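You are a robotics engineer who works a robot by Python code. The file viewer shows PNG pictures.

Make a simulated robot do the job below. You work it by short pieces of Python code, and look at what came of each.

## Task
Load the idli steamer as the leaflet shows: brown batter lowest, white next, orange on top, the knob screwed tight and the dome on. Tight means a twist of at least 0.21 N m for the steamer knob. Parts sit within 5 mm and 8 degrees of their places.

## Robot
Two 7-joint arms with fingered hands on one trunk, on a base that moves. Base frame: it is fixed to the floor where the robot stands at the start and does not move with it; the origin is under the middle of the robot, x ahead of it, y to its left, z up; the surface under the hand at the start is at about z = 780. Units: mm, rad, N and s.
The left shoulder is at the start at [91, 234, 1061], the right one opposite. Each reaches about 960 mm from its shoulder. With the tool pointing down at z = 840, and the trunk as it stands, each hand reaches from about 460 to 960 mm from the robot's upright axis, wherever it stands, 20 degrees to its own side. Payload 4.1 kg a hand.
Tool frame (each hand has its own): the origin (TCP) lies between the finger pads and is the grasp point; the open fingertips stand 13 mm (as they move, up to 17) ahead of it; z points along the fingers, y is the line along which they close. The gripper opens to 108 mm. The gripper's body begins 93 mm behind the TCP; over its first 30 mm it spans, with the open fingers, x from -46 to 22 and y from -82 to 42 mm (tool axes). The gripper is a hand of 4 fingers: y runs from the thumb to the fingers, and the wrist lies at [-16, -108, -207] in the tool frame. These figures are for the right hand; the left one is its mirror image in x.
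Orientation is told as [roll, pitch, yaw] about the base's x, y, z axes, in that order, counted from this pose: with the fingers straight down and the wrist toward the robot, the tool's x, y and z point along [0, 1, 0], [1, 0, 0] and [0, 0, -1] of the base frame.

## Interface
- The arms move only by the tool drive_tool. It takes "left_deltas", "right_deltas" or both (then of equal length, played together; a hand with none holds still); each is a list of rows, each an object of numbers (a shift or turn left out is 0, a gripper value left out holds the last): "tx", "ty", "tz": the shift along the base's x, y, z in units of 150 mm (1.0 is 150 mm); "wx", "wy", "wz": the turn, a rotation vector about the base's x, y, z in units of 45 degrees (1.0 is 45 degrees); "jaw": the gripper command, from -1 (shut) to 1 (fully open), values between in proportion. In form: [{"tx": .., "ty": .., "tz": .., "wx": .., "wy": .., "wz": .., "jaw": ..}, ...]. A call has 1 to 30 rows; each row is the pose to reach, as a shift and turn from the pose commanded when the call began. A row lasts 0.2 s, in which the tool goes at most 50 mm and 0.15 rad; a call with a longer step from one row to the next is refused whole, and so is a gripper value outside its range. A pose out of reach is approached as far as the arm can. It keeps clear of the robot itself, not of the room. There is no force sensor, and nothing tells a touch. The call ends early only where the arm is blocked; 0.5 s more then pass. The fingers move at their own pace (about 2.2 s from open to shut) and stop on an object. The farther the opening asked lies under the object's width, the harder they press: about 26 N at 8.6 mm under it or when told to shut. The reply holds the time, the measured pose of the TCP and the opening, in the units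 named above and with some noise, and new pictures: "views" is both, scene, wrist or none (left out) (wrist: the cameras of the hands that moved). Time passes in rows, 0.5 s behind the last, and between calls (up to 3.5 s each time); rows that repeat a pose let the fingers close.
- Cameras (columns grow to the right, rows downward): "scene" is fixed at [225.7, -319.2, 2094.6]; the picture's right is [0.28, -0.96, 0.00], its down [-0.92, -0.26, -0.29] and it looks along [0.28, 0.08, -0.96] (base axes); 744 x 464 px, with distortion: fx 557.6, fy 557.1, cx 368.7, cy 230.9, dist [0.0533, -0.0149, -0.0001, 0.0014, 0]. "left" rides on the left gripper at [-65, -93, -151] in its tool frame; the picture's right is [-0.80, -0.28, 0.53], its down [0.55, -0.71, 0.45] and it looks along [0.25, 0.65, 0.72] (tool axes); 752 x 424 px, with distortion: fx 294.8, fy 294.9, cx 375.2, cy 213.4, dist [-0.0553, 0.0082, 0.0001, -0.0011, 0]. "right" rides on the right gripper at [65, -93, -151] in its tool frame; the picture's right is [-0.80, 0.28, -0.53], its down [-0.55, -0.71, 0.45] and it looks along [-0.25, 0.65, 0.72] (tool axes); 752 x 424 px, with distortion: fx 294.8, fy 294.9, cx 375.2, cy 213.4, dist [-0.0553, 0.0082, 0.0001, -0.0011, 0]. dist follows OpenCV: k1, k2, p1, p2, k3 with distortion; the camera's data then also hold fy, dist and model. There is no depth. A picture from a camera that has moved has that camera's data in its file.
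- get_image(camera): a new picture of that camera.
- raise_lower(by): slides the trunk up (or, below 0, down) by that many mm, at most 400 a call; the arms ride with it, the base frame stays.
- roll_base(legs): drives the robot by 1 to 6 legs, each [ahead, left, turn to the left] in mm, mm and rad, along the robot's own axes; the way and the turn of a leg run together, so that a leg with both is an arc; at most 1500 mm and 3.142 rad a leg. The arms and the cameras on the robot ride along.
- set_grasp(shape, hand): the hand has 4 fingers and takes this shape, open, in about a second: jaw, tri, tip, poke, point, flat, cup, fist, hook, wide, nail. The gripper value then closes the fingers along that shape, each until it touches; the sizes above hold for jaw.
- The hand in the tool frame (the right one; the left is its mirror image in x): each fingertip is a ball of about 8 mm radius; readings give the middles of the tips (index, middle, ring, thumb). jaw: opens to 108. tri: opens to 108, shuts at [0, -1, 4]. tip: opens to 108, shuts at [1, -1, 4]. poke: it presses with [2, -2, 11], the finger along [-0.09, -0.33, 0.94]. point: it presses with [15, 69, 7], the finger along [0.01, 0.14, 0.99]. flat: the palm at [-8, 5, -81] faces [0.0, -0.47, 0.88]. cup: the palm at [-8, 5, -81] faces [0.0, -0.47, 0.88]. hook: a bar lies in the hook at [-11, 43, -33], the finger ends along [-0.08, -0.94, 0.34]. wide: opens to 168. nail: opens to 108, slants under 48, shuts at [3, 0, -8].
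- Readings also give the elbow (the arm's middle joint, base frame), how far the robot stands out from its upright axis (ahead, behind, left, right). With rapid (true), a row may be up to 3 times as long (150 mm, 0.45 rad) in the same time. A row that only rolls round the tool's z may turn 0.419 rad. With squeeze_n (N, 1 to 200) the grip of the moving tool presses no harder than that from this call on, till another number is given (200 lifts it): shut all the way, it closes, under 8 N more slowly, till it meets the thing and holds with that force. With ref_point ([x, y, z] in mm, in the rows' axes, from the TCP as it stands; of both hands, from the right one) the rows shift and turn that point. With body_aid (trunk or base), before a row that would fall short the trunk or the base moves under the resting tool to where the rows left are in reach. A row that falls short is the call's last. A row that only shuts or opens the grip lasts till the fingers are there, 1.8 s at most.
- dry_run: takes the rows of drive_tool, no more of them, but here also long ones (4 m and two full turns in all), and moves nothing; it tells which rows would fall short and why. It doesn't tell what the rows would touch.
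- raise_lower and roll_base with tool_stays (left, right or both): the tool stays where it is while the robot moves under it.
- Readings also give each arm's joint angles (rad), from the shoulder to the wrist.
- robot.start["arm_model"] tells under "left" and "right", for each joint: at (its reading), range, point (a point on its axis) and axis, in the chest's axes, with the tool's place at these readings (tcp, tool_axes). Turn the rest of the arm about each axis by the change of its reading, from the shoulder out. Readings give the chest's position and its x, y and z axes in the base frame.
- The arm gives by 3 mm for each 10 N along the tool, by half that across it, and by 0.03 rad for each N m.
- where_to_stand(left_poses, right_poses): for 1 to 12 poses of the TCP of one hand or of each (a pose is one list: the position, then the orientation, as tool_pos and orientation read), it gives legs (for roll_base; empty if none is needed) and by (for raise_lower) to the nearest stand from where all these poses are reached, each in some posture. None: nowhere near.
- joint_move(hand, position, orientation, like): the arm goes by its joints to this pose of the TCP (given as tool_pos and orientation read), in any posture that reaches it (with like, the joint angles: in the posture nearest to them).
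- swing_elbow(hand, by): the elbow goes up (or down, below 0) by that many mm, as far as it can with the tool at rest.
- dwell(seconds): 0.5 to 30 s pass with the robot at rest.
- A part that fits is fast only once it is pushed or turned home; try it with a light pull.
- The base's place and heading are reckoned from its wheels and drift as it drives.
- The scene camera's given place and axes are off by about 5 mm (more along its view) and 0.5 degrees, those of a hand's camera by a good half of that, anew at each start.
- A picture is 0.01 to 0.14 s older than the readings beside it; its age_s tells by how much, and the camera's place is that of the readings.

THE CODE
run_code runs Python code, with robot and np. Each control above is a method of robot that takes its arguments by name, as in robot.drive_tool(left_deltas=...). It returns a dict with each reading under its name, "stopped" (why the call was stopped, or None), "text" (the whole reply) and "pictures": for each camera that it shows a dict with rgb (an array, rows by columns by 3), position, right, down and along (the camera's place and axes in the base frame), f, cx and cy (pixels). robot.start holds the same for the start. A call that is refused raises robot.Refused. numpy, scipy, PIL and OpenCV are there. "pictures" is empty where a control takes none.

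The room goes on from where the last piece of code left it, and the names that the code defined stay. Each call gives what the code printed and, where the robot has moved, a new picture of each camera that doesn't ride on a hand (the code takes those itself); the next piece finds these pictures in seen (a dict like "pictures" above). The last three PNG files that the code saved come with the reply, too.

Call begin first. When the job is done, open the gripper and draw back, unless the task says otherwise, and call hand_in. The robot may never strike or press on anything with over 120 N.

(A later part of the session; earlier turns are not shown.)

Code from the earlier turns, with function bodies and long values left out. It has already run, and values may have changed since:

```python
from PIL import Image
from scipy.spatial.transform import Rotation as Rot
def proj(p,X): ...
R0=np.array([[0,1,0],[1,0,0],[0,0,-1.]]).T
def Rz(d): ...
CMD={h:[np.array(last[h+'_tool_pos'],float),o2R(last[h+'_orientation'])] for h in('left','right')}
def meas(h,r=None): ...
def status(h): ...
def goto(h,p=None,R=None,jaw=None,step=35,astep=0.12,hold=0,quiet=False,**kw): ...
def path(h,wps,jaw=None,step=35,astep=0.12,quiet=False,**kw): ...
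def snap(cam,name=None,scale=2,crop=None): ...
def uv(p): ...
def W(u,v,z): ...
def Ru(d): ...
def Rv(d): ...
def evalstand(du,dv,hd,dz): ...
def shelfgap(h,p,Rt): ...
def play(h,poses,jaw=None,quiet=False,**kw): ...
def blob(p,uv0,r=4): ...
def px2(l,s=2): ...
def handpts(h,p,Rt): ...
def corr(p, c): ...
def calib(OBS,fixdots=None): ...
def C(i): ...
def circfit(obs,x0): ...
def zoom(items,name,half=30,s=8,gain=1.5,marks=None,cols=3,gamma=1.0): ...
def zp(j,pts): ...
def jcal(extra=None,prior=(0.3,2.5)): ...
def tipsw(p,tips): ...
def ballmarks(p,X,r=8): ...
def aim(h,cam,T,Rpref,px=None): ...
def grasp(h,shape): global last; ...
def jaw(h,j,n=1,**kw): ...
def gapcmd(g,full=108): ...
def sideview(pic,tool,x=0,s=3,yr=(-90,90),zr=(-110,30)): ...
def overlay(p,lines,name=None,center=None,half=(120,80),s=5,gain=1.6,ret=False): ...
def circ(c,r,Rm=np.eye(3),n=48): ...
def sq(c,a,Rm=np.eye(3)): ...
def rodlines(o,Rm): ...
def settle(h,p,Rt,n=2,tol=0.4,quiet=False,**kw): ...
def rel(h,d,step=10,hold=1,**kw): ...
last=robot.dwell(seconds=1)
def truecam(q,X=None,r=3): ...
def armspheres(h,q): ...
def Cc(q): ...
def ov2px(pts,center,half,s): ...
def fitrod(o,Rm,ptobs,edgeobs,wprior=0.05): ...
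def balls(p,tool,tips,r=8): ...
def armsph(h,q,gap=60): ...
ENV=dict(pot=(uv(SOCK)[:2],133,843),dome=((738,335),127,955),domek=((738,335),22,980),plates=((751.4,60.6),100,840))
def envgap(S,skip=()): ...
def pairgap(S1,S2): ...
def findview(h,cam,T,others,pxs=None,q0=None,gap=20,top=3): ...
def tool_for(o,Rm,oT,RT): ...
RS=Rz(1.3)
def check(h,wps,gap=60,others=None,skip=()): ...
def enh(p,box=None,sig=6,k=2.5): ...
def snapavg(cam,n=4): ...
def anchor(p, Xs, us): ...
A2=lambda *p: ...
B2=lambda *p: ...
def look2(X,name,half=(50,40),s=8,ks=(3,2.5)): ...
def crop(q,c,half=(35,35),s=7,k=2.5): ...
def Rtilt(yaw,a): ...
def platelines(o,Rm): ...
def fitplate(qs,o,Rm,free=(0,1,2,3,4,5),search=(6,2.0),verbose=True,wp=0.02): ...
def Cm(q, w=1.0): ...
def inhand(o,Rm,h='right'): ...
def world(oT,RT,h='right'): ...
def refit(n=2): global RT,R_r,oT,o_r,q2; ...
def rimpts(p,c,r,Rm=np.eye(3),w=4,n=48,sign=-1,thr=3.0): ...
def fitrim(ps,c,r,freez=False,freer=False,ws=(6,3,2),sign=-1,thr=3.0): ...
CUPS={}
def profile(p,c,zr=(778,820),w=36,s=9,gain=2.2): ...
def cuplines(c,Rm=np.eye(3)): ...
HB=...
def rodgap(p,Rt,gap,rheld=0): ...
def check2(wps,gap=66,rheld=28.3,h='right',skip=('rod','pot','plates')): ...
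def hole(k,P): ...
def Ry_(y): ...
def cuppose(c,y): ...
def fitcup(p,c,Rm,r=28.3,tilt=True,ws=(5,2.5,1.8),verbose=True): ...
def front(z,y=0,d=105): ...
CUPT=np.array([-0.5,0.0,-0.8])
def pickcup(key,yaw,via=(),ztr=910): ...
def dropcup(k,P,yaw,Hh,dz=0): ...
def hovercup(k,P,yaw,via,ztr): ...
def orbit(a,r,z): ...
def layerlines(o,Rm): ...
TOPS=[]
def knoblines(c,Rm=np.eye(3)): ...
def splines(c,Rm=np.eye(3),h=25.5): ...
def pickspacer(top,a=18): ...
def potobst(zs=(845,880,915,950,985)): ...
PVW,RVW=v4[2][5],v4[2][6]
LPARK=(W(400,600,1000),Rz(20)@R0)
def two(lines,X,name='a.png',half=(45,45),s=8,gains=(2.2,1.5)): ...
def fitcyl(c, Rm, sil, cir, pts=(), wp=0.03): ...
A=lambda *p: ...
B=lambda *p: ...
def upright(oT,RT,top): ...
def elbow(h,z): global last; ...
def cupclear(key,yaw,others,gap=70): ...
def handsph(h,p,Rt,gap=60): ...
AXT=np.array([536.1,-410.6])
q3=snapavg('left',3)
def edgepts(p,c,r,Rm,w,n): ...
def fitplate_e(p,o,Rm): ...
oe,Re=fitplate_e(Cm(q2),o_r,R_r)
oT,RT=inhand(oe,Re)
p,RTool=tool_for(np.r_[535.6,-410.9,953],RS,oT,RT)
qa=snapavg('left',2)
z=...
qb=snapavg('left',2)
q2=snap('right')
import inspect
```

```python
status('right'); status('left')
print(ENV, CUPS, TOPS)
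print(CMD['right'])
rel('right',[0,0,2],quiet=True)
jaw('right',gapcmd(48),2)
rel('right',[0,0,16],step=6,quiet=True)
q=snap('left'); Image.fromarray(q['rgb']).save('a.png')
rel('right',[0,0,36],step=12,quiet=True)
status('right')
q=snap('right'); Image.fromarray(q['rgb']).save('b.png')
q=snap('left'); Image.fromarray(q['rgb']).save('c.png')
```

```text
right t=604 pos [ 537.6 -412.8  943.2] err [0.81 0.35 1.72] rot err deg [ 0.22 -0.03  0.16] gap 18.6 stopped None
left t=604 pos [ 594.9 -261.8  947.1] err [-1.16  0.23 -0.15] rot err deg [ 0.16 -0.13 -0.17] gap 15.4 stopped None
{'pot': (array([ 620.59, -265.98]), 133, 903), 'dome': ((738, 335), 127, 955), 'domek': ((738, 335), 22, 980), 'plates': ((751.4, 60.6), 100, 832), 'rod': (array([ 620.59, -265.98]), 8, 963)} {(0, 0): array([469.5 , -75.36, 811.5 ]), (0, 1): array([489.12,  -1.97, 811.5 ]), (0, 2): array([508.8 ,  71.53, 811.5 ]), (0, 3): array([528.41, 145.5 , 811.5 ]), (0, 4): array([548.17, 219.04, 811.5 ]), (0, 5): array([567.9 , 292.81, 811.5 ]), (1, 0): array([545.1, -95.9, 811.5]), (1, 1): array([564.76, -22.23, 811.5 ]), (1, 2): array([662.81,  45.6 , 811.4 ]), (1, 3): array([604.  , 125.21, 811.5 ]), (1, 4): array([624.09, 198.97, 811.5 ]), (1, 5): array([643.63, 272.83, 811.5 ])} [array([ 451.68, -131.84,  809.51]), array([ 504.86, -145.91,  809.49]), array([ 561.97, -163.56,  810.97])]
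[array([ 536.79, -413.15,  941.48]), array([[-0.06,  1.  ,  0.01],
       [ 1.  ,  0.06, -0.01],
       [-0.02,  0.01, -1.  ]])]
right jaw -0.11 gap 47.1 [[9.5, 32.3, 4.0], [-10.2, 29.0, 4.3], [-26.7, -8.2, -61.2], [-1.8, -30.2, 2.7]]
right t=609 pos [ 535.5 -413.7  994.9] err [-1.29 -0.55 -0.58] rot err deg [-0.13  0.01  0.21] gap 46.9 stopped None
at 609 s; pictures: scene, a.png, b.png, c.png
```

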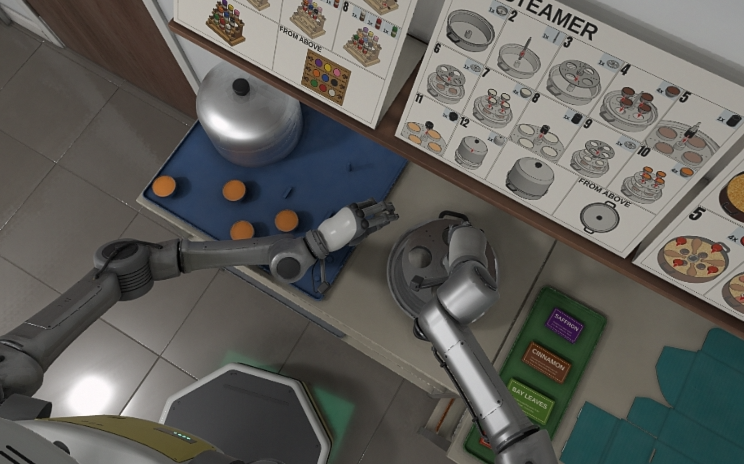

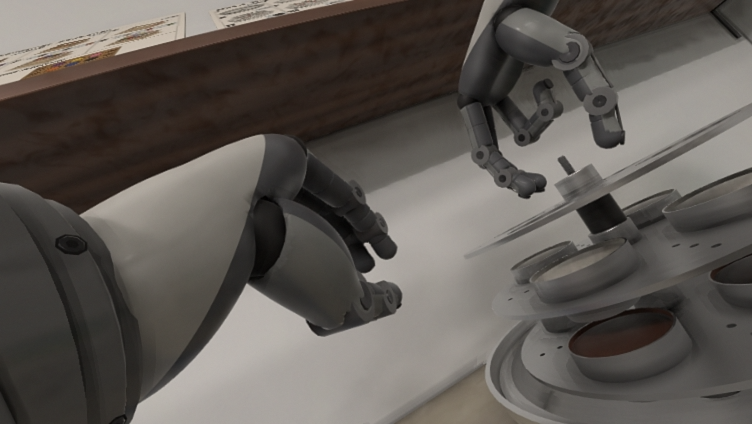

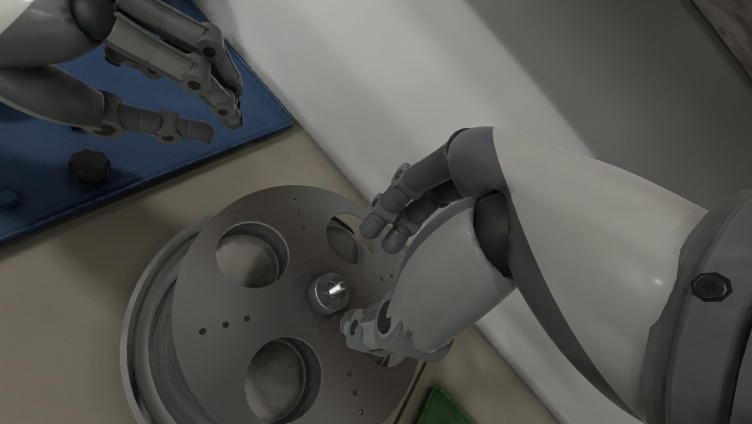

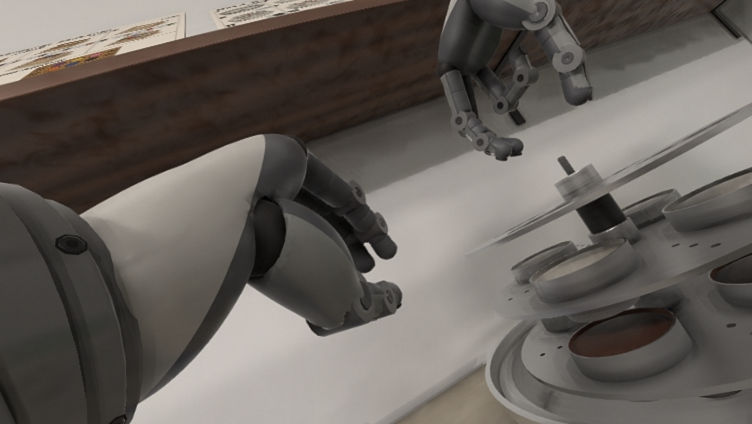

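```python
PL3=np.r_[535.7,-410.9,930.3]
ENV['pot']=(ENV['pot'][0],133,946)
ENV.pop('plates',None)
qR=snapavg('right',2)
o,Rm=fitplate([Cm(qR,0.7)],PL3,RS,free=(0,1,3,4,5),wp=0.1); print(o, Rm)
wps=[(W(560,30,1000),RVW),(W(470,330,1010),Rz(-10)@Rv(-20)@R0),LPARK]
print(check('left',wps,20))
```

```text
plate [ 536.15 -410.8   930.3 ] [-0.61 -0.05  2.5 ] n 11 rms 0.59
[ 536.15 -410.8   930.3 ] [[ 1.   -0.04 -0.  ]
 [ 0.04  1.    0.01]
 [ 0.   -0.01  1.  ]]
env gap 34 pot, other arm 133 | every row is in reach
(np.float64(33.750195907571296), np.float64(133.0040212363138))
at 609 s; pictures: scene
```

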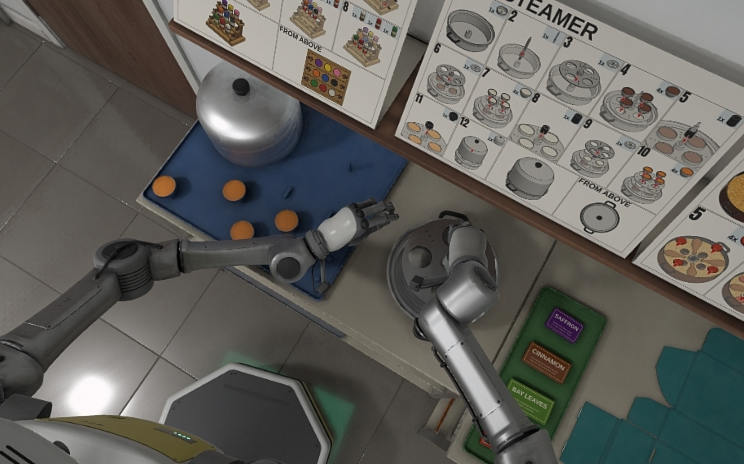

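```python
path('left',wps)
print(LPARK, uv(LPARK[0]))
print(CUPT, HB)
O4=[(1,1),(0,2),(1,3),(0,5)]
for key in O4:
    print(key)
    for y in (-45,-10,1.3,30,50,65):
        cupclear(key,y,[k for k in O4 if k!=key])
```

```text
left t=614 pos [537.  481.5 999.9] err [ 1.19 -1.11 -0.1 ] rot err deg [-0.13  0.01 -0.06] gap 15.4 stopped None
(array([ 535.81,  482.61, 1000.  ]), array([[-0.34,  0.94,  0.  ],
       [ 0.94,  0.34,  0.  ],
       [ 0.  ,  0.  , -1.  ]])) [ 400.  600. 1000.]
[-0.5  0.  -0.8] [((-20, 19), (0, 45), (-85, 12), 1), ((-37, -18), (-16, 42), (-85, -28), 0), ((-14, 12), (-30, 0), (-40, 12), -1), ((-22, 25), (-68, -15), (-110, -40), 0), ((-46, 22), (-82, 42), (-123, -78), 0), ((-55, 30), (-110, 20), (-200, -123), 0)]
(1, 1)
-45 dome 114 (sphere 12) neighbours 30 [139 158 175 165 136 154 167 159 137 143 152 157 114 143]
-10 dome 106 (sphere 4) neighbours 53 [117 131 157 186 106 120 189 180 126 157 178 199 180 191]
1.3 dome 99 (sphere 4) neighbours 63 [112 124 150 190  99 111 194 184 122 159 182 207 198 203]
30 dome 93 (sphere 4) neighbours 71 [109 111 133 196  93  95 199 189 114 160 185 215 234 225]
50 dome 93 (sphere 5) neighbours 56 [115 109 123 194  99  93 196 186 110 155 179 208 249 231]
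65 dome 97 (sphere 5) neighbours 45 [122 111 118 190 108  97 191 181 109 149 170 197 253 230]
(0, 2)
-45 dome 129 (sphere 4) neighbours 29 [137 155 178 192 129 146 195 187 144 166 183 199 168 186]
-10 dome 109 (sphere 4) neighbours 36 [123 132 157 207 109 117 210 201 132 174 198 225 226 226]
1.3 dome 107 (sphere 4) neighbours 31 [122 127 150 209 107 111 212 202 129 174 199 228 240 234]
30 dome 107 (sphere 5) neighbours 30 [129 122 136 207 113 107 209 199 124 168 191 221 263 245]
50 dome 114 (sphere 5) neighbours 30 [139 127 130 201 126 114 201 192 122 160 179 204 267 242]
65 dome 123 (sphere 8) neighbours 35 [150 134 129 193 139 123 192 184 123 152 166 186 263 235]
(1, 3)
-45 dome 21 (sphere 4) neighbours 64 [ 30  47  71  95  21  38  99  90  38  67  87 108  91 100]
-10 dome 4 (sphere 4) neighbours 38 [ 20  25  50 106   4  10 109  99  27  71  96 125 138 131]
1.3 dome 4 (sphere 4) neighbours 32 [ 20  22  43 107   4   6 110 100  25  70  96 125 149 137]
30 dome 7 (sphere 5) neighbours 26 [ 31  21  31 103  17   7 104  94  20  63  85 113 163 142]
50 dome 18 (sphere 5) neighbours 34 [ 45  29  27  95  34  18  95  86  20  53  71  95 163 137]
65 dome 21 (sphere 8) neighbours 43 [ 56  38  27  87  48  30  85  77  21  45  57  77 157 128]
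(0, 5)
-45 dome 86 (sphere 4) neighbours 95 [102 106 129 188  86  91 192 182 109 153 179 208 221 214]
-10 dome 88 (sphere 5) neighbours 114 [112 103 113 185  97  88 187 177 102 145 167 196 245 224]
1.3 dome 93 (sphere 5) neighbours 122 [118 106 110 181 105  93 182 172 102 140 160 186 247 222]
30 dome 104 (sphere 8) neighbours 122 [139 121 109 166 130 113 164 156 104 124 134 150 237 206]
50 dome 108 (sphere 8) neighbours 106 [154 135 115 152 150 132 148 141 108 112 112 116 218 187]
65 dome 88 (sphere 11) neighbours 97 [165 146 121 141 163 146 135 129 112 102  94  88 199 168]
at 614 s; pictures: scene
```

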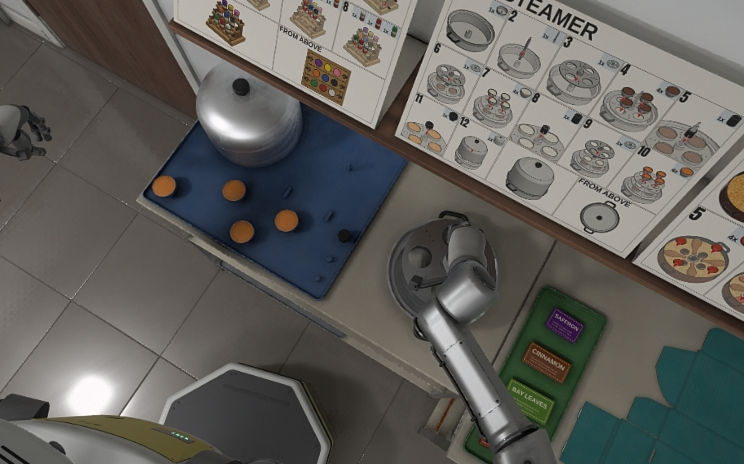

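```python
for k,yaws in ((3,(-25,-10,1.3)),(1,(-10,1.3,15)),(2,(-60,-50,-40,-30)),(0,(-55,-45,-35,-25))):
    for yaw in yaws:
        H=hole(k,PL3); pp,Rp=cuppose(H+[0,0,13],yaw); out=(H-PL3)/61*6
        print(k,yaw,end=' ')
        check2([(np.r_[CMD['right'][0][:2],1003],CMD['right'][1]),(np.r_[(pp+out)[:2],1003],Rp),(pp+[0,0,24],Rp),(pp,Rp)],60)
print(last['right_joint angles'],last['right_elbow'])
```

```text
3 -25 rod 11 shelf 99 dome 444 arm-env 117 other 695 | every row is in reach
3 -10 rod 11 shelf 96 dome 444 arm-env 120 other 695 | every row is in reach
3 1.3 rod 11 shelf 89 dome 444 arm-env 125 other 695 | every row is in reach
1 -10 rod 11 shelf 107 dome 384 arm-env 123 other 605 | every row is in reach
1 1.3 rod 11 shelf 107 dome 383 arm-env 122 other 623 | every row is in reach
1 15 rod 11 shelf 107 dome 374 arm-env 126 other 648 | every row is in reach
2 -60 rod 11 shelf 107 dome 393 arm-env 140 other 636 | every row is in reach
2 -50 rod 11 shelf 107 dome 404 arm-env 140 other 641 | every row is in reach
2 -40 rod 11 shelf 107 dome 419 arm-env 139 other 645 | every row is in reach
2 -30 rod 6 shelf 107 dome 436 arm-env 139 other 653 | every row is in reach
0 -55 rod 11 shelf 35 dome 331 arm-env 91 other 620 | every row is in reach
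0 -45 rod 11 shelf 44 dome 341 arm-env 99 other 635 | every row is in reach
0 -35 rod 11 shelf 50 dome 354 arm-env 104 other 651 | every row is in reach
0 -25 rod 7 shelf 52 dome 370 arm-env 107 other 657 | every row is in reach
[1.03, 1.693, -1.276, 2.18, 0.991, -0.773, 0.993] [125.4, -587.3, 1279.7]
at 614 s; pictures: scene
```

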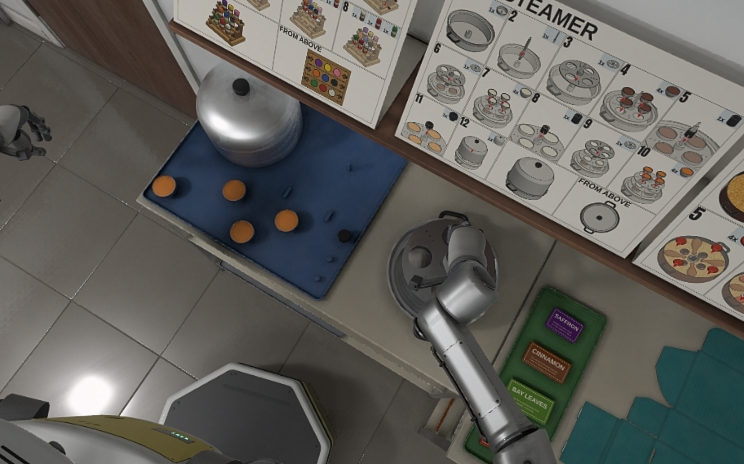

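```python
via=[(np.r_[CMD['right'][0][:2],1003],CMD['right'][1]),(orbit(88,190,1003),Ry_(5))]
im=pickcup((1,1),15,via)
Image.fromarray(im).save('a.png'); status('right'); print(last['right_joint angles'],last['right_elbow'])
```

```text
rod 42 shelf 107 dome 92 arm-env 76 other 340 | every row is in reach
seen [0.39 0.73 0.  ] 45
right jaw -1 gap 48.3 [[8.3, 31.2, 4.3], [-10.2, 32.5, 3.7], [-28.1, -7.8, -65.6], [-3.9, -34.0, 3.2]]
right t=624 pos [565.4 -20.7 839.1] err [ 0.57  0.68 -1.6 ] rot err deg [ 0.11  0.27 -0.16] gap 48.4 stopped None
[1.086, 0.724, -1.452, 1.981, 0.49, -1.21, 1.442] [359.7, -389.7, 1090.0]
at 624 s; pictures: scene, a.png
```

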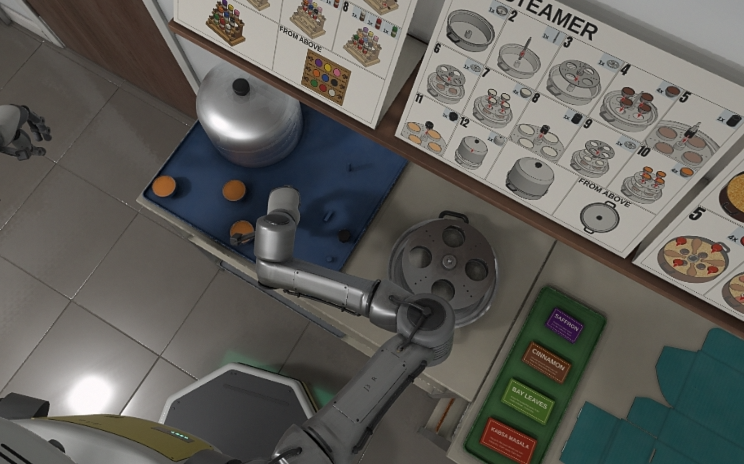

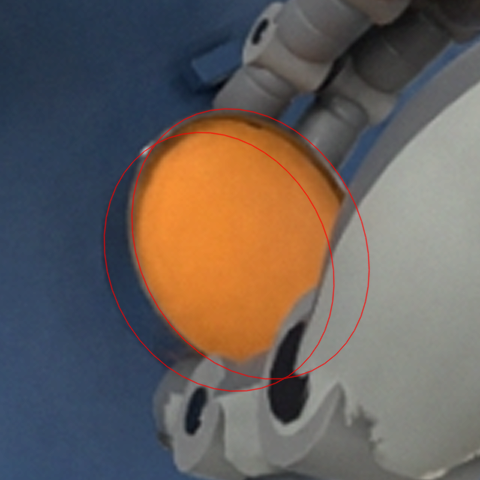

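```python
via=[(orbit(88,190,1008),Ry_(5)),(orbit(0,0,1008),Ry_(-5))]
im,Hh=hovercup(3,PL3,-10,via,1005)
Image.fromarray(im).save('a.png')
```

```text
rod 15 shelf 96 dome 97 arm-env 98 other 326 | every row is in reach
plate [ 536.91 -410.27  930.3 ] [-0.15 -1.3   2.41] n 12 rms 0.65
[0.873, 1.691, -1.204, 2.089, 0.902, -0.792, 1.176] [119.1, -586.2, 1268.1] 47.4
hole [ 539.46 -471.21  930.46] [2.38 0.67 0.16]
at 631 s; pictures: scene, a.png
```

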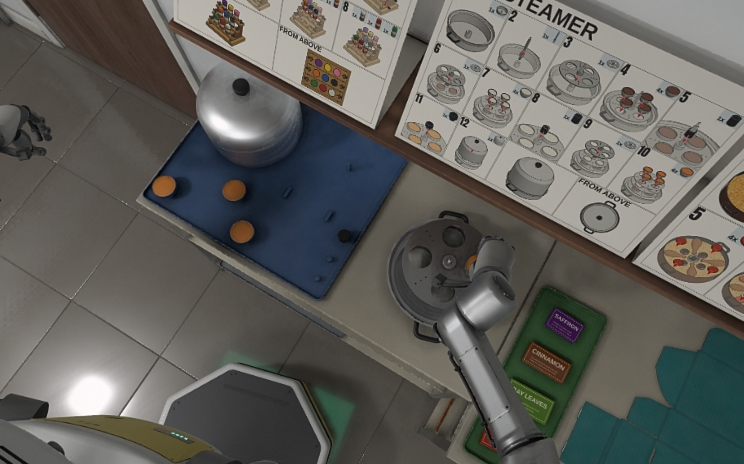

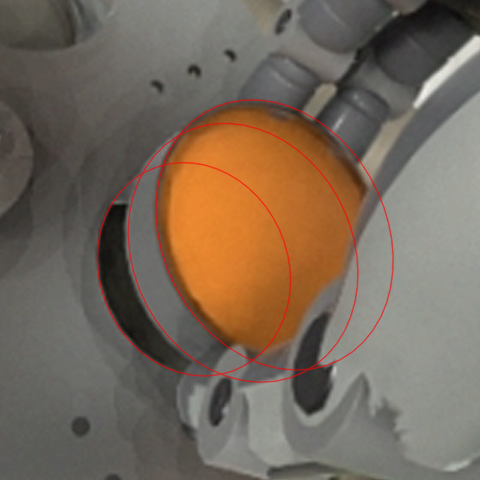

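```python
im=dropcup(3,PL3,-10,Hh,-1.8)
Image.fromarray(im).save('a.png')
q=snap('right'); Image.fromarray(q['rgb']).save('b.png')
```

```text
right t=634 pos [ 538.6 -470.5  940.6] err [-0.24  0.42  0.4 ] rot err deg [0.08 0.1  0.2 ] gap 47.6 stopped None
right jaw 0.24 gap 56.3 [[9.2, 37.0, 4.0], [-9.1, 37.5, 4.2], [-26.6, -7.2, -64.3], [-3.9, -34.0, 3.2]]
plate [ 535.71 -413.77  932.11] [5.04 0.   1.6 ] n 12 rms 0.19
at 637 s; pictures: scene, a.png, b.png
```

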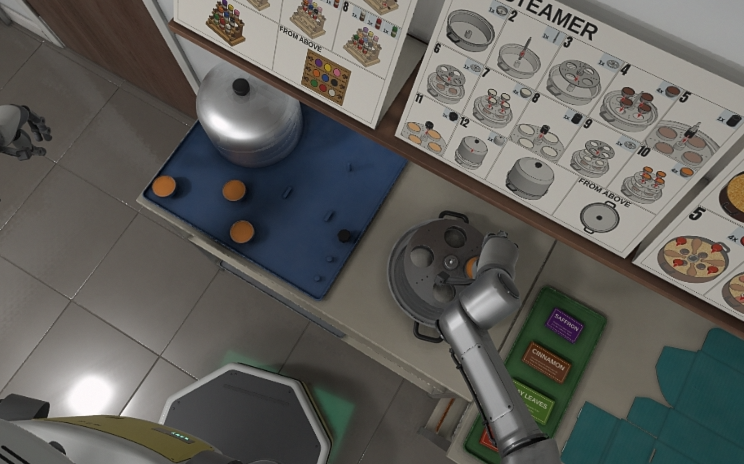

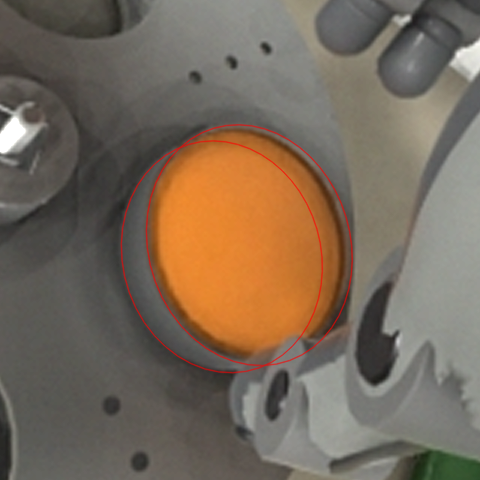

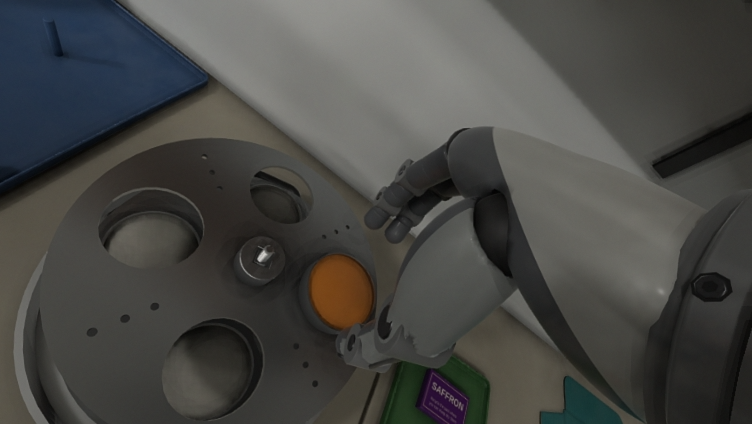

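```python
via=[(np.r_[CMD['right'][0][:2],1005],CMD['right'][1]),(orbit(88,190,1003),Ry_(5)),(np.r_[515,-20,950],Ry_(20))]
im=pickcup((0,2),25,via)
Image.fromarray(im).save('a.png'); status('right'); print(last['right_joint angles'],last['right_elbow'])
via=[(orbit(88,190,1000),Ry_(5))]
im,Hh=hovercup(1,PL3,1.3,via,995)
Image.fromarray(im).save('b.png')
```

```text
rod 41 shelf 95 dome 104 arm-env 62 other 277 | every row is in reach
seen [-0.08  1.45  0.  ] 44
right jaw -1 gap 48.1 [[10.2, 31.8, 5.3], [-9.9, 31.6, 3.9], [-27.6, -6.8, -63.9], [-2.9, -32.8, 3.3]]
right t=647 pos [509.4  72.8 840.2] err [ 0.85  0.09 -0.5 ] rot err deg [-0.02  0.05 -0.19] gap 47.3 stopped None
[1.115, 0.553, -1.497, 2.007, 0.456, -1.267, 1.428] [379.0, -328.2, 1075.2]
rod 23 shelf 125 dome 109 arm-env 84 other 260 | every row is in reach
plate [ 534.59 -412.56  930.3 ] [-0.26  0.26  1.4 ] n 1 rms 0.00
[0.949, 1.555, -1.206, 2.244, 0.831, -0.934, 1.206] [162.0, -581.2, 1241.9] 48.0
hole [ 533.1  -351.58  930.02] [-1.21 -1.66 -0.28]
at 654 s; pictures: scene, a.png, b.png
```

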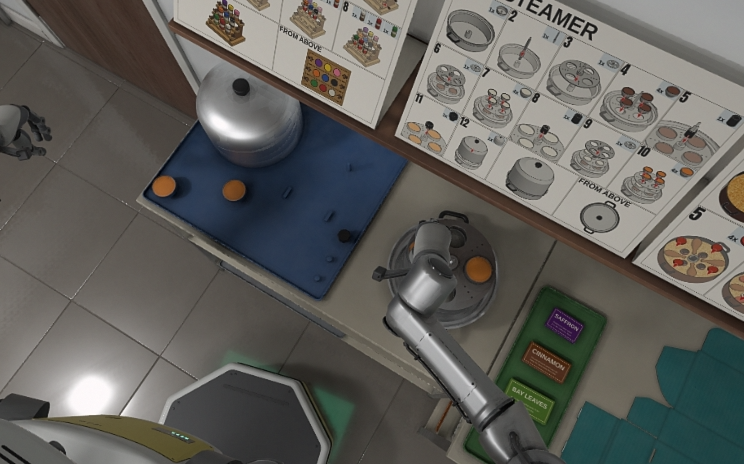

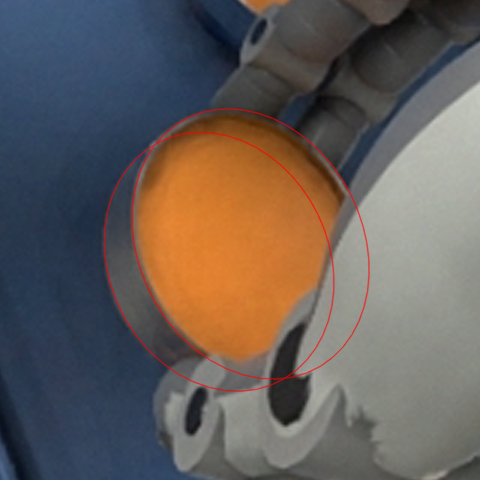

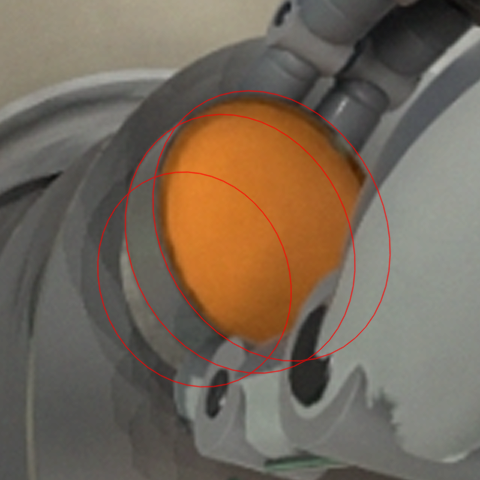

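```python
q=snapavg('right',2)
o=np.array([535.71,-413.77,932.11]); Rm=Rot.from_euler('xyz',[5.04,0,1.6],degrees=True).as_matrix()
Hh=o+Rm@np.array([0,61,0]); print(Hh, hole(1,PL3))
overlay(Cm(q,0.7),platelines(o,Rm),'a.png',half=(170,130),s=3,gain=2,center=(330,285))
Image.fromarray(np.clip(q['rgb']*1.5,0,255).astype('u1')).save('b.png')
```

```text
[ 534.01 -353.03  937.47] [ 534.32 -349.92  930.3 ]
at 654 s; pictures: a.png, b.png
```

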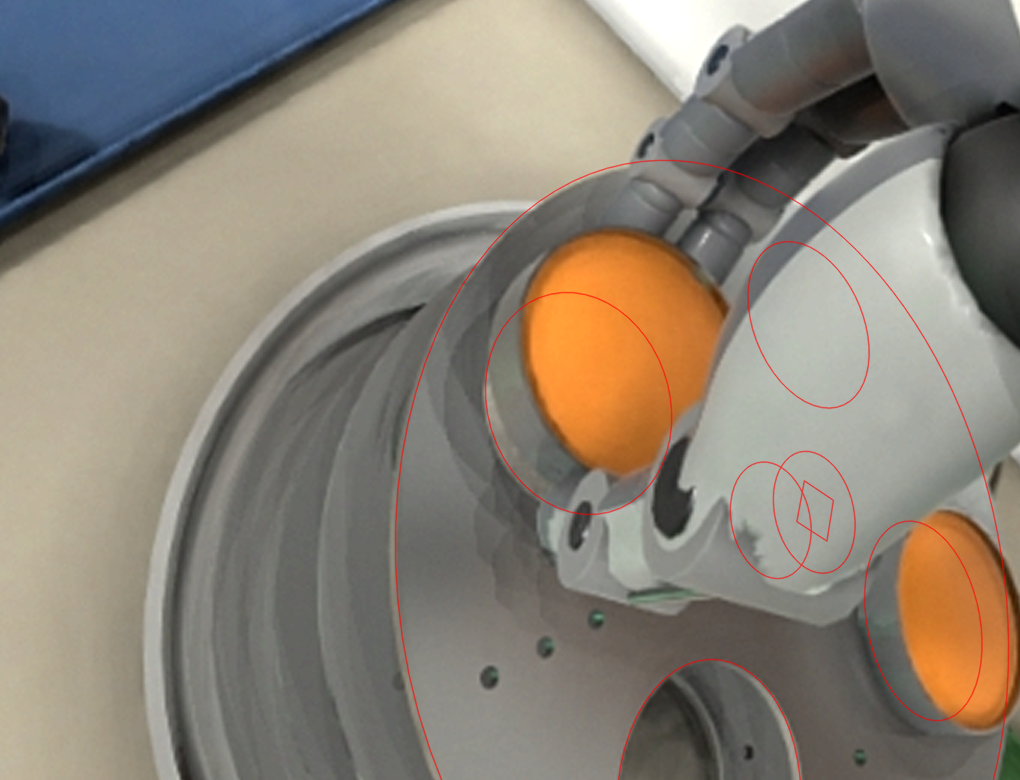

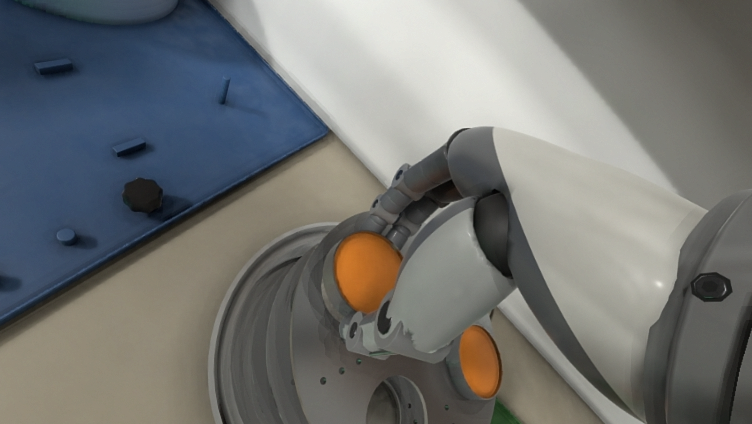

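```python
im=dropcup(1,PL3,1.3,Hh,1.5)
Image.fromarray(im).save('a.png')
q=snap('right'); Image.fromarray(np.clip(q['rgb']*1.5,0,255).astype('u1')).save('b.png')
```

```text
right t=657 pos [ 534.4 -350.9  943.4] err [ 0.31  0.7  -0.1 ] rot err deg [0.05 0.23 0.02] gap 48.0 stopped None
right jaw 0.24 gap 68.4 [[9.9, 41.6, 3.2], [-8.4, 41.5, 4.1], [-26.9, -8.2, -59.8], [-3.8, -42.3, 3.6]]
plate [ 535.13 -410.58  930.46] [0.17 0.23 2.2 ] n 7 rms 0.46
at 660 s; pictures: scene, a.png, b.png
```

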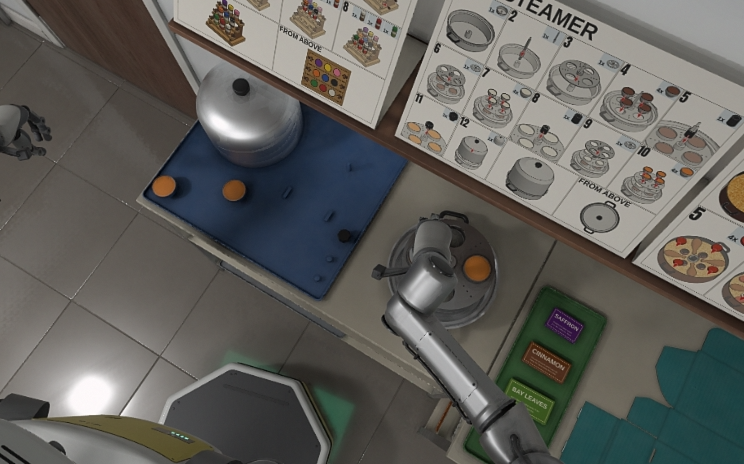

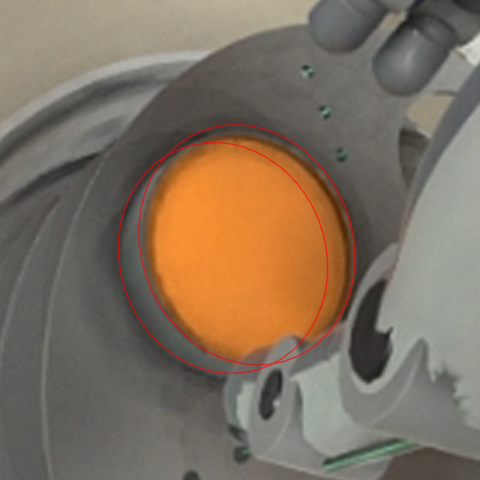

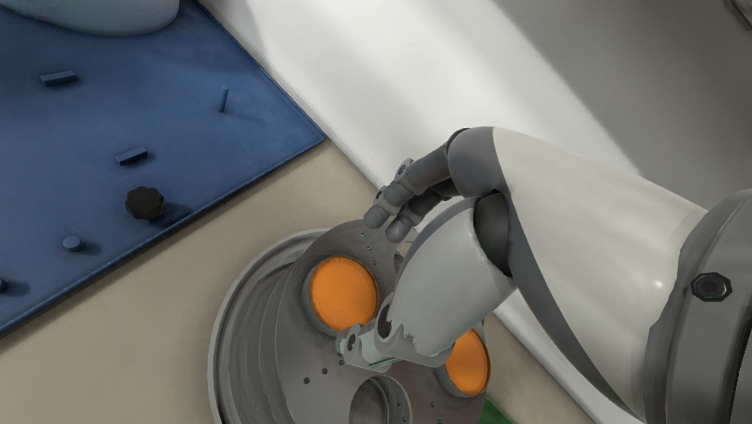

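```python
via=[(np.r_[CMD['right'][0][:2],995],CMD['right'][1]),(orbit(88,190,995),Ry_(10)),(np.r_[560,-30,950],Ry_(45))]
im=pickcup((1,3),58,via)
Image.fromarray(im).save('a.png'); status('right'); print(last['right_joint angles'],last['right_elbow'])
```

```text
rod 57 shelf 119 dome 19 arm-env 94 other 281 | every row is in reach
seen [-0.49 -0.34  0.  ] 44
right jaw -1 gap 48.0 [[10.9, 31.0, 4.8], [-9.3, 30.7, 3.1], [-26.5, -7.3, -68.4], [-2.9, -34.3, 2.7]]
right t=669 pos [603.  126.  840.4] err [-0.34  0.69 -0.3 ] rot err deg [-0.08  0.19 -0.13] gap 47.7 stopped None
[1.241, 0.457, -1.435, 1.576, 0.981, -0.77, 0.531] [404.1, -279.5, 1106.2]
at 669 s; pictures: scene, a.png
```

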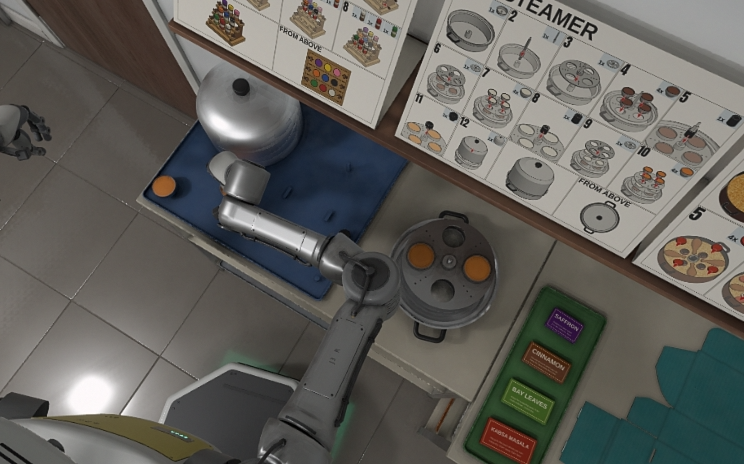

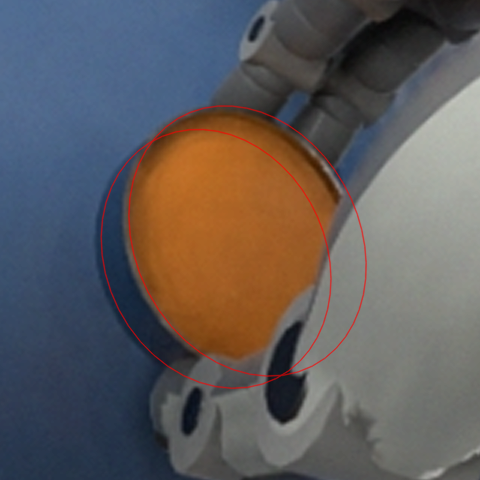

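```python
wps=[(np.r_[560,60,880],Ry_(50)),(np.r_[545,-50,930],Ry_(20))]
if check2(wps,60): path('right',wps,step=25,quiet=True)
via=[(orbit(90,190,995),Ry_(-10)),(orbit(130,90,995),Ry_(-35))]
im,Hh=hovercup(2,PL3,-45,via,990)
Image.fromarray(im).save('b.png')
```

```text
rod 294 shelf 154 dome 27 arm-env 106 other 306 | every row is in reach
rod 17 shelf 161 dome 129 arm-env 137 other 367 | every row is in reach
plate [ 535.51 -410.65  930.3 ] [ 0.3  -0.83  2.35] n 9 rms 0.43
[0.838, 1.578, -1.107, 2.384, 0.784, -1.492, 1.941] [149.1, -585.4, 1237.4] 47.2
hole [ 474.56 -413.16  929.42] [-0.15 -0.87 -0.88]
at 677 s; pictures: scene, b.png
```

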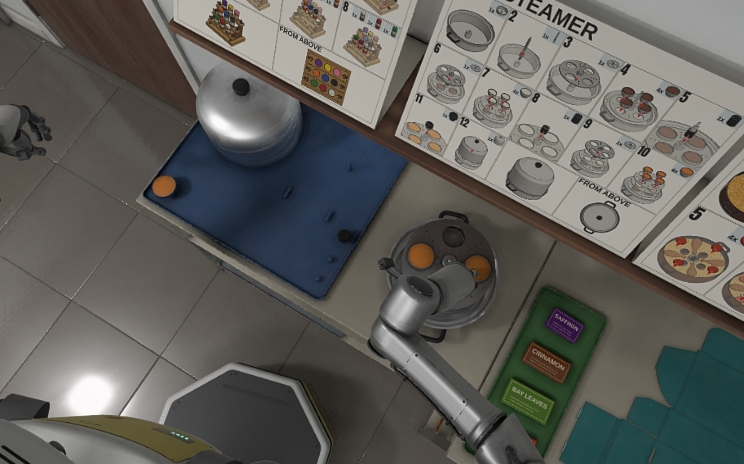

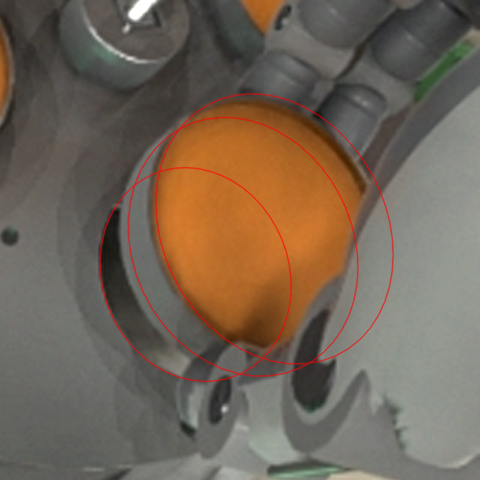

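```python
im=dropcup(2,PL3,-45,Hh,-1.2)
Image.fromarray(im).save('a.png')
q=snap('right'); Image.fromarray(np.clip(q['rgb']*1.5,0,255).astype('u1')).save('b.png')
oN,RmN=fitplate([Cm(q,0.6)],PL3,RS,search=(8,4,2))
```

```text
right t=680 pos [ 474.7 -411.8  942.2] err [-0.26  0.74  1.4 ] rot err deg [-0.2   0.04  0.08] gap 47.2 stopped None
right jaw 0.24 gap 68.2 [[9.0, 41.9, 4.0], [-9.2, 40.8, 4.1], [-26.5, -7.9, -59.9], [-4.1, -41.9, 2.6]]
plate [ 531.01 -409.4   932.36] [ 0.44 -3.17  1.26] n 12 rms 0.21
plate [ 531.13 -409.35  932.38] [ 0.45 -3.19  1.26] n 12 rms 0.23
at 683 s; pictures: scene, a.png, b.png
```

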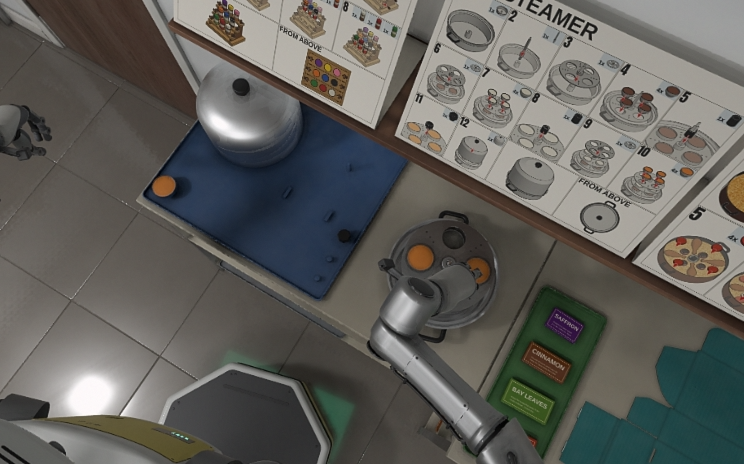

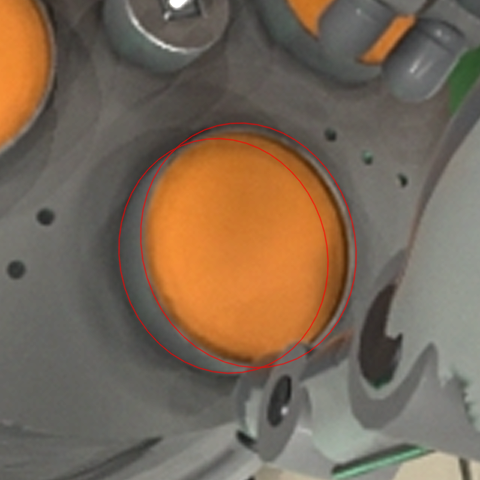

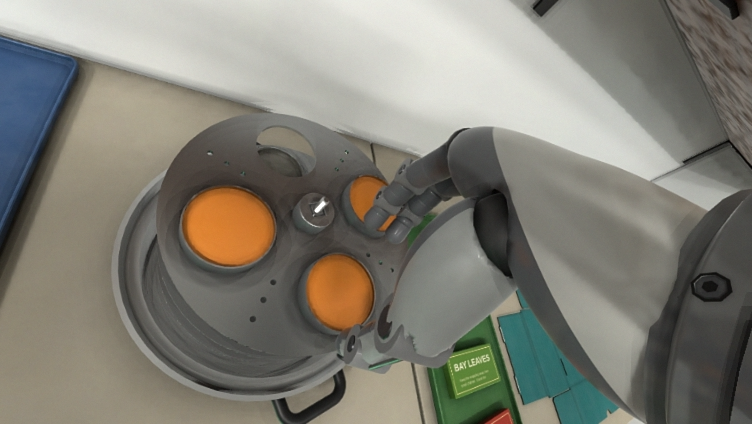

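```python
via=[(np.r_[CMD['right'][0][:2],992],CMD['right'][1]),(orbit(130,90,995),Ry_(-35)),(orbit(92,190,995),Ry_(-5)),(np.r_[530,0,950],Ry_(35)),(np.r_[540,200,920],Ry_(50))]
im=pickcup((0,5),52,via)
Image.fromarray(im).save('a.png'); status('right'); print(last['right_joint angles'],last['right_elbow'])
```

```text
rod 18 shelf 165 dome 79 arm-env 122 other 121 | every row is in reach
seen [-0.79 -0.22  0.  ] 45
right jaw -1 gap 48.6 [[9.0, 31.1, 4.6], [-9.6, 31.1, 3.5], [-26.8, -6.1, -69.1], [-3.5, -33.6, 3.1]]
right t=695 pos [567.2 295.  840.4] err [ 0.09  1.99 -0.3 ] rot err deg [ 0.03  0.13 -0.2 ] gap 48.5 stopped None
[1.292, 0.047, -1.417, 1.271, 0.829, -0.881, 0.77] [389.5, -124.4, 1089.6]
at 695 s; pictures: scene, a.png
```

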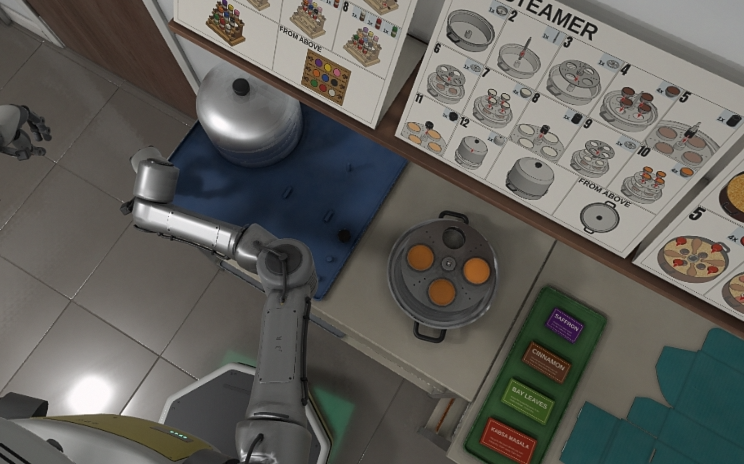

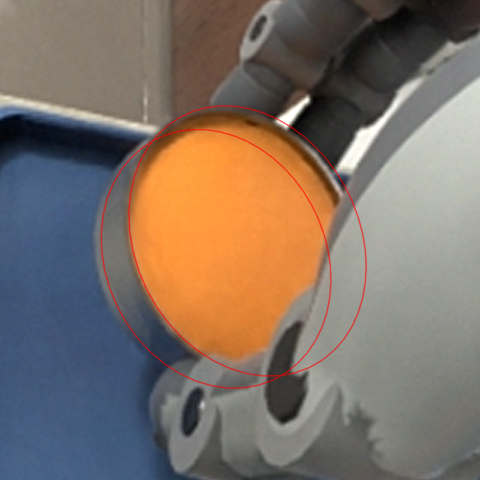

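```python
wps=[(np.r_[540,200,900],Ry_(50)),(np.r_[530,0,940],Ry_(30))]
if check2(wps,60): path('right',wps,step=25,quiet=True)
via=[(orbit(88,190,998),Ry_(-10)),(orbit(80,125,998),Ry_(-30)),(orbit(45,90,998),Ry_(-42))]
Pm=np.r_[533.4,-410.2,932.5]
im,Hh=hovercup(0,Pm,-45,via,995)
q=snapavg('right',2)
o,Rm=fitplate([Cm(q,0.7)],oN,RmN,search=(8,4,2),wp=0.1)
Hh=o+Rm@np.array([61,0,0]); print(Hh,oN+RmN@np.array([61,0,0]),hole(0,PL3))
overlay(Cm(q,0.7),platelines(o,Rm),'a.png',half=(170,130),s=3,gain=2,center=(300,300))
```

```text
rod 330 shelf 186 dome 81 arm-env 110 other 148 | every row is in reach
rod 23 shelf 46 dome 115 arm-env 102 other 340 | every row is in reach
plate [ 532.66 -409.    932.5 ] [ 1.85 -1.81  1.47] n 6 rms 0.07
[0.965, 1.326, -1.087, 2.011, 0.817, -1.506, 1.747] [224.7, -549.1, 1192.8] 48.1
hole [ 593.61 -407.43  934.43] [-0.78  1.39  1.93]
plate [ 532.62 -409.3   931.79] [ 0.21 -2.97  1.38] n 6 rms 0.03
[ 593.52 -407.84  934.95] [ 592.02 -408.    935.77] [ 596.68 -409.52  930.3 ]
at 705 s; pictures: scene, a.png
```

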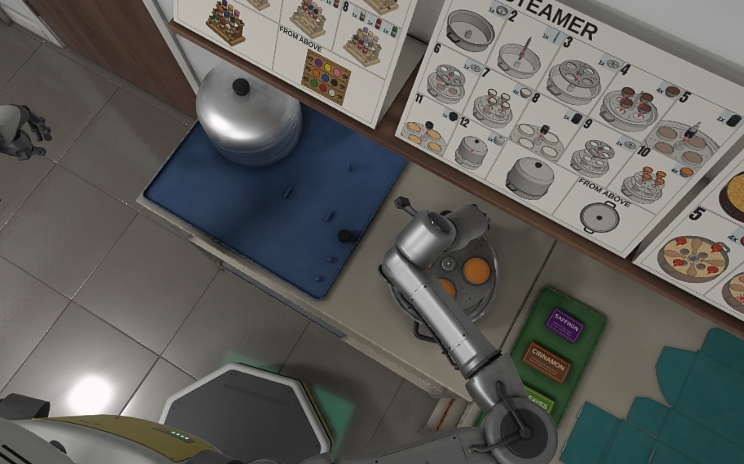

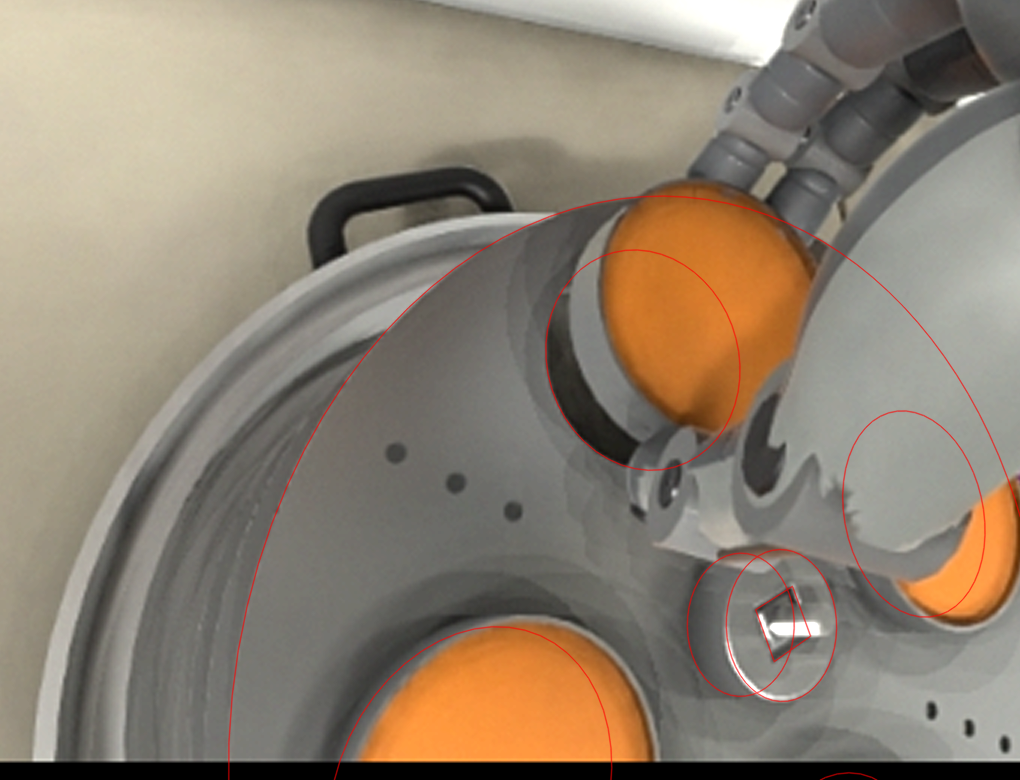

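```python
im=dropcup(0,PL3,-45,Hh,1.2)
Image.fromarray(im).save('a.png')
q=snap('right'); Image.fromarray(np.clip(q['rgb']*1.5,0,255).astype('u1')).save('b.png')
oN,RmN=fitplate([Cm(q,0.6)],PL3,RS,search=(8,4,2))
```

```text
right t=707 pos [ 595.8 -408.7  943.9] err [ 0.98 -0.71  0.7 ] rot err deg [-0.04 -0.2   0.14] gap 47.8 stopped None
right jaw 0.24 gap 67.6 [[8.6, 40.9, 3.6], [-8.5, 41.7, 3.5], [-26.6, -7.7, -60.0], [-4.1, -40.9, 3.0]]
plate [ 536.54 -409.5   929.43] [-0.94  0.05  2.06] n 8 rms 0.21
plate [ 536.53 -409.43  929.89] [-0.78  0.04  2.08] n 8 rms 0.22
at 710 s; pictures: scene, a.png, b.png
```

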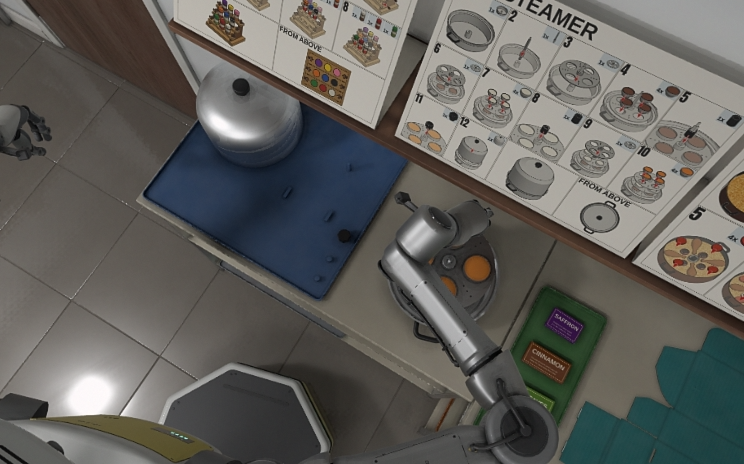

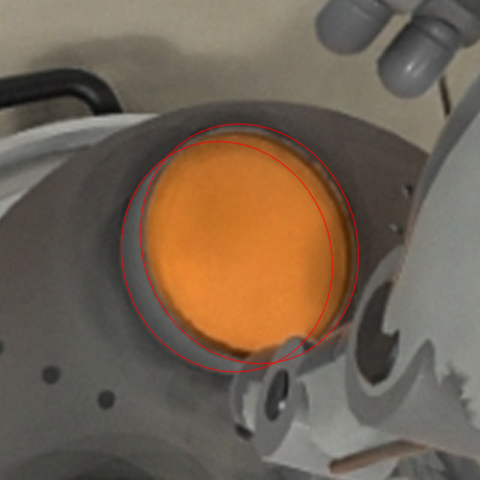

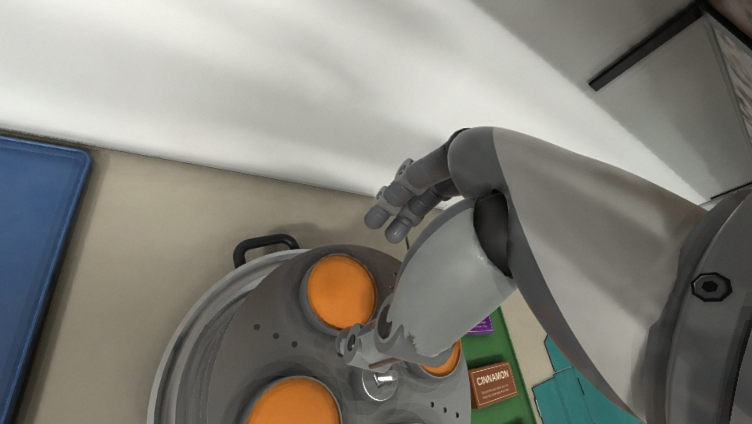

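```python
KT=TOPS[2]+W(1,0.6,0)-W(0,0,0); print(KT)
wps=[(np.r_[CMD['right'][0][:2],998],CMD['right'][1]),(orbit(45,95,998),Ry_(-40)),(orbit(85,170,998),Ry_(-10)),(np.r_[KT[:2],930],Ry_(0)),(np.r_[KT[:2],850],Ry_(0))]
if check2(wps,66,0): path('right',wps+[wps[-1]]*2,step=30,jaw=gapcmd(50))
qa=snapavg('right',3)
overlay(Cm(qa,0.7),knoblines(KT),'a.png',half=(45,45),s=8,gain=3.5)
Image.fromarray(np.clip(qa['rgb']*1.5,0,255).astype('u1')).save('b.png')
print(last['right_joint angles'],last['right_elbow'])
```

```text
[ 563.09 -163.23  810.97]
rod 34 shelf 48 dome 209 arm-env 80 other 445 | every row is in reach
right t=714 pos [ 564.  -161.7  849. ] err [ 0.91  1.53 -1.  ] rot err deg [-0.17 -0.11 -0.06] gap 50.0 stopped None
[0.904, 0.97, -1.292, 2.098, 0.463, -1.279, 1.482] [293.6, -477.0, 1095.5]
at 714 s; pictures: scene, a.png, b.png
```

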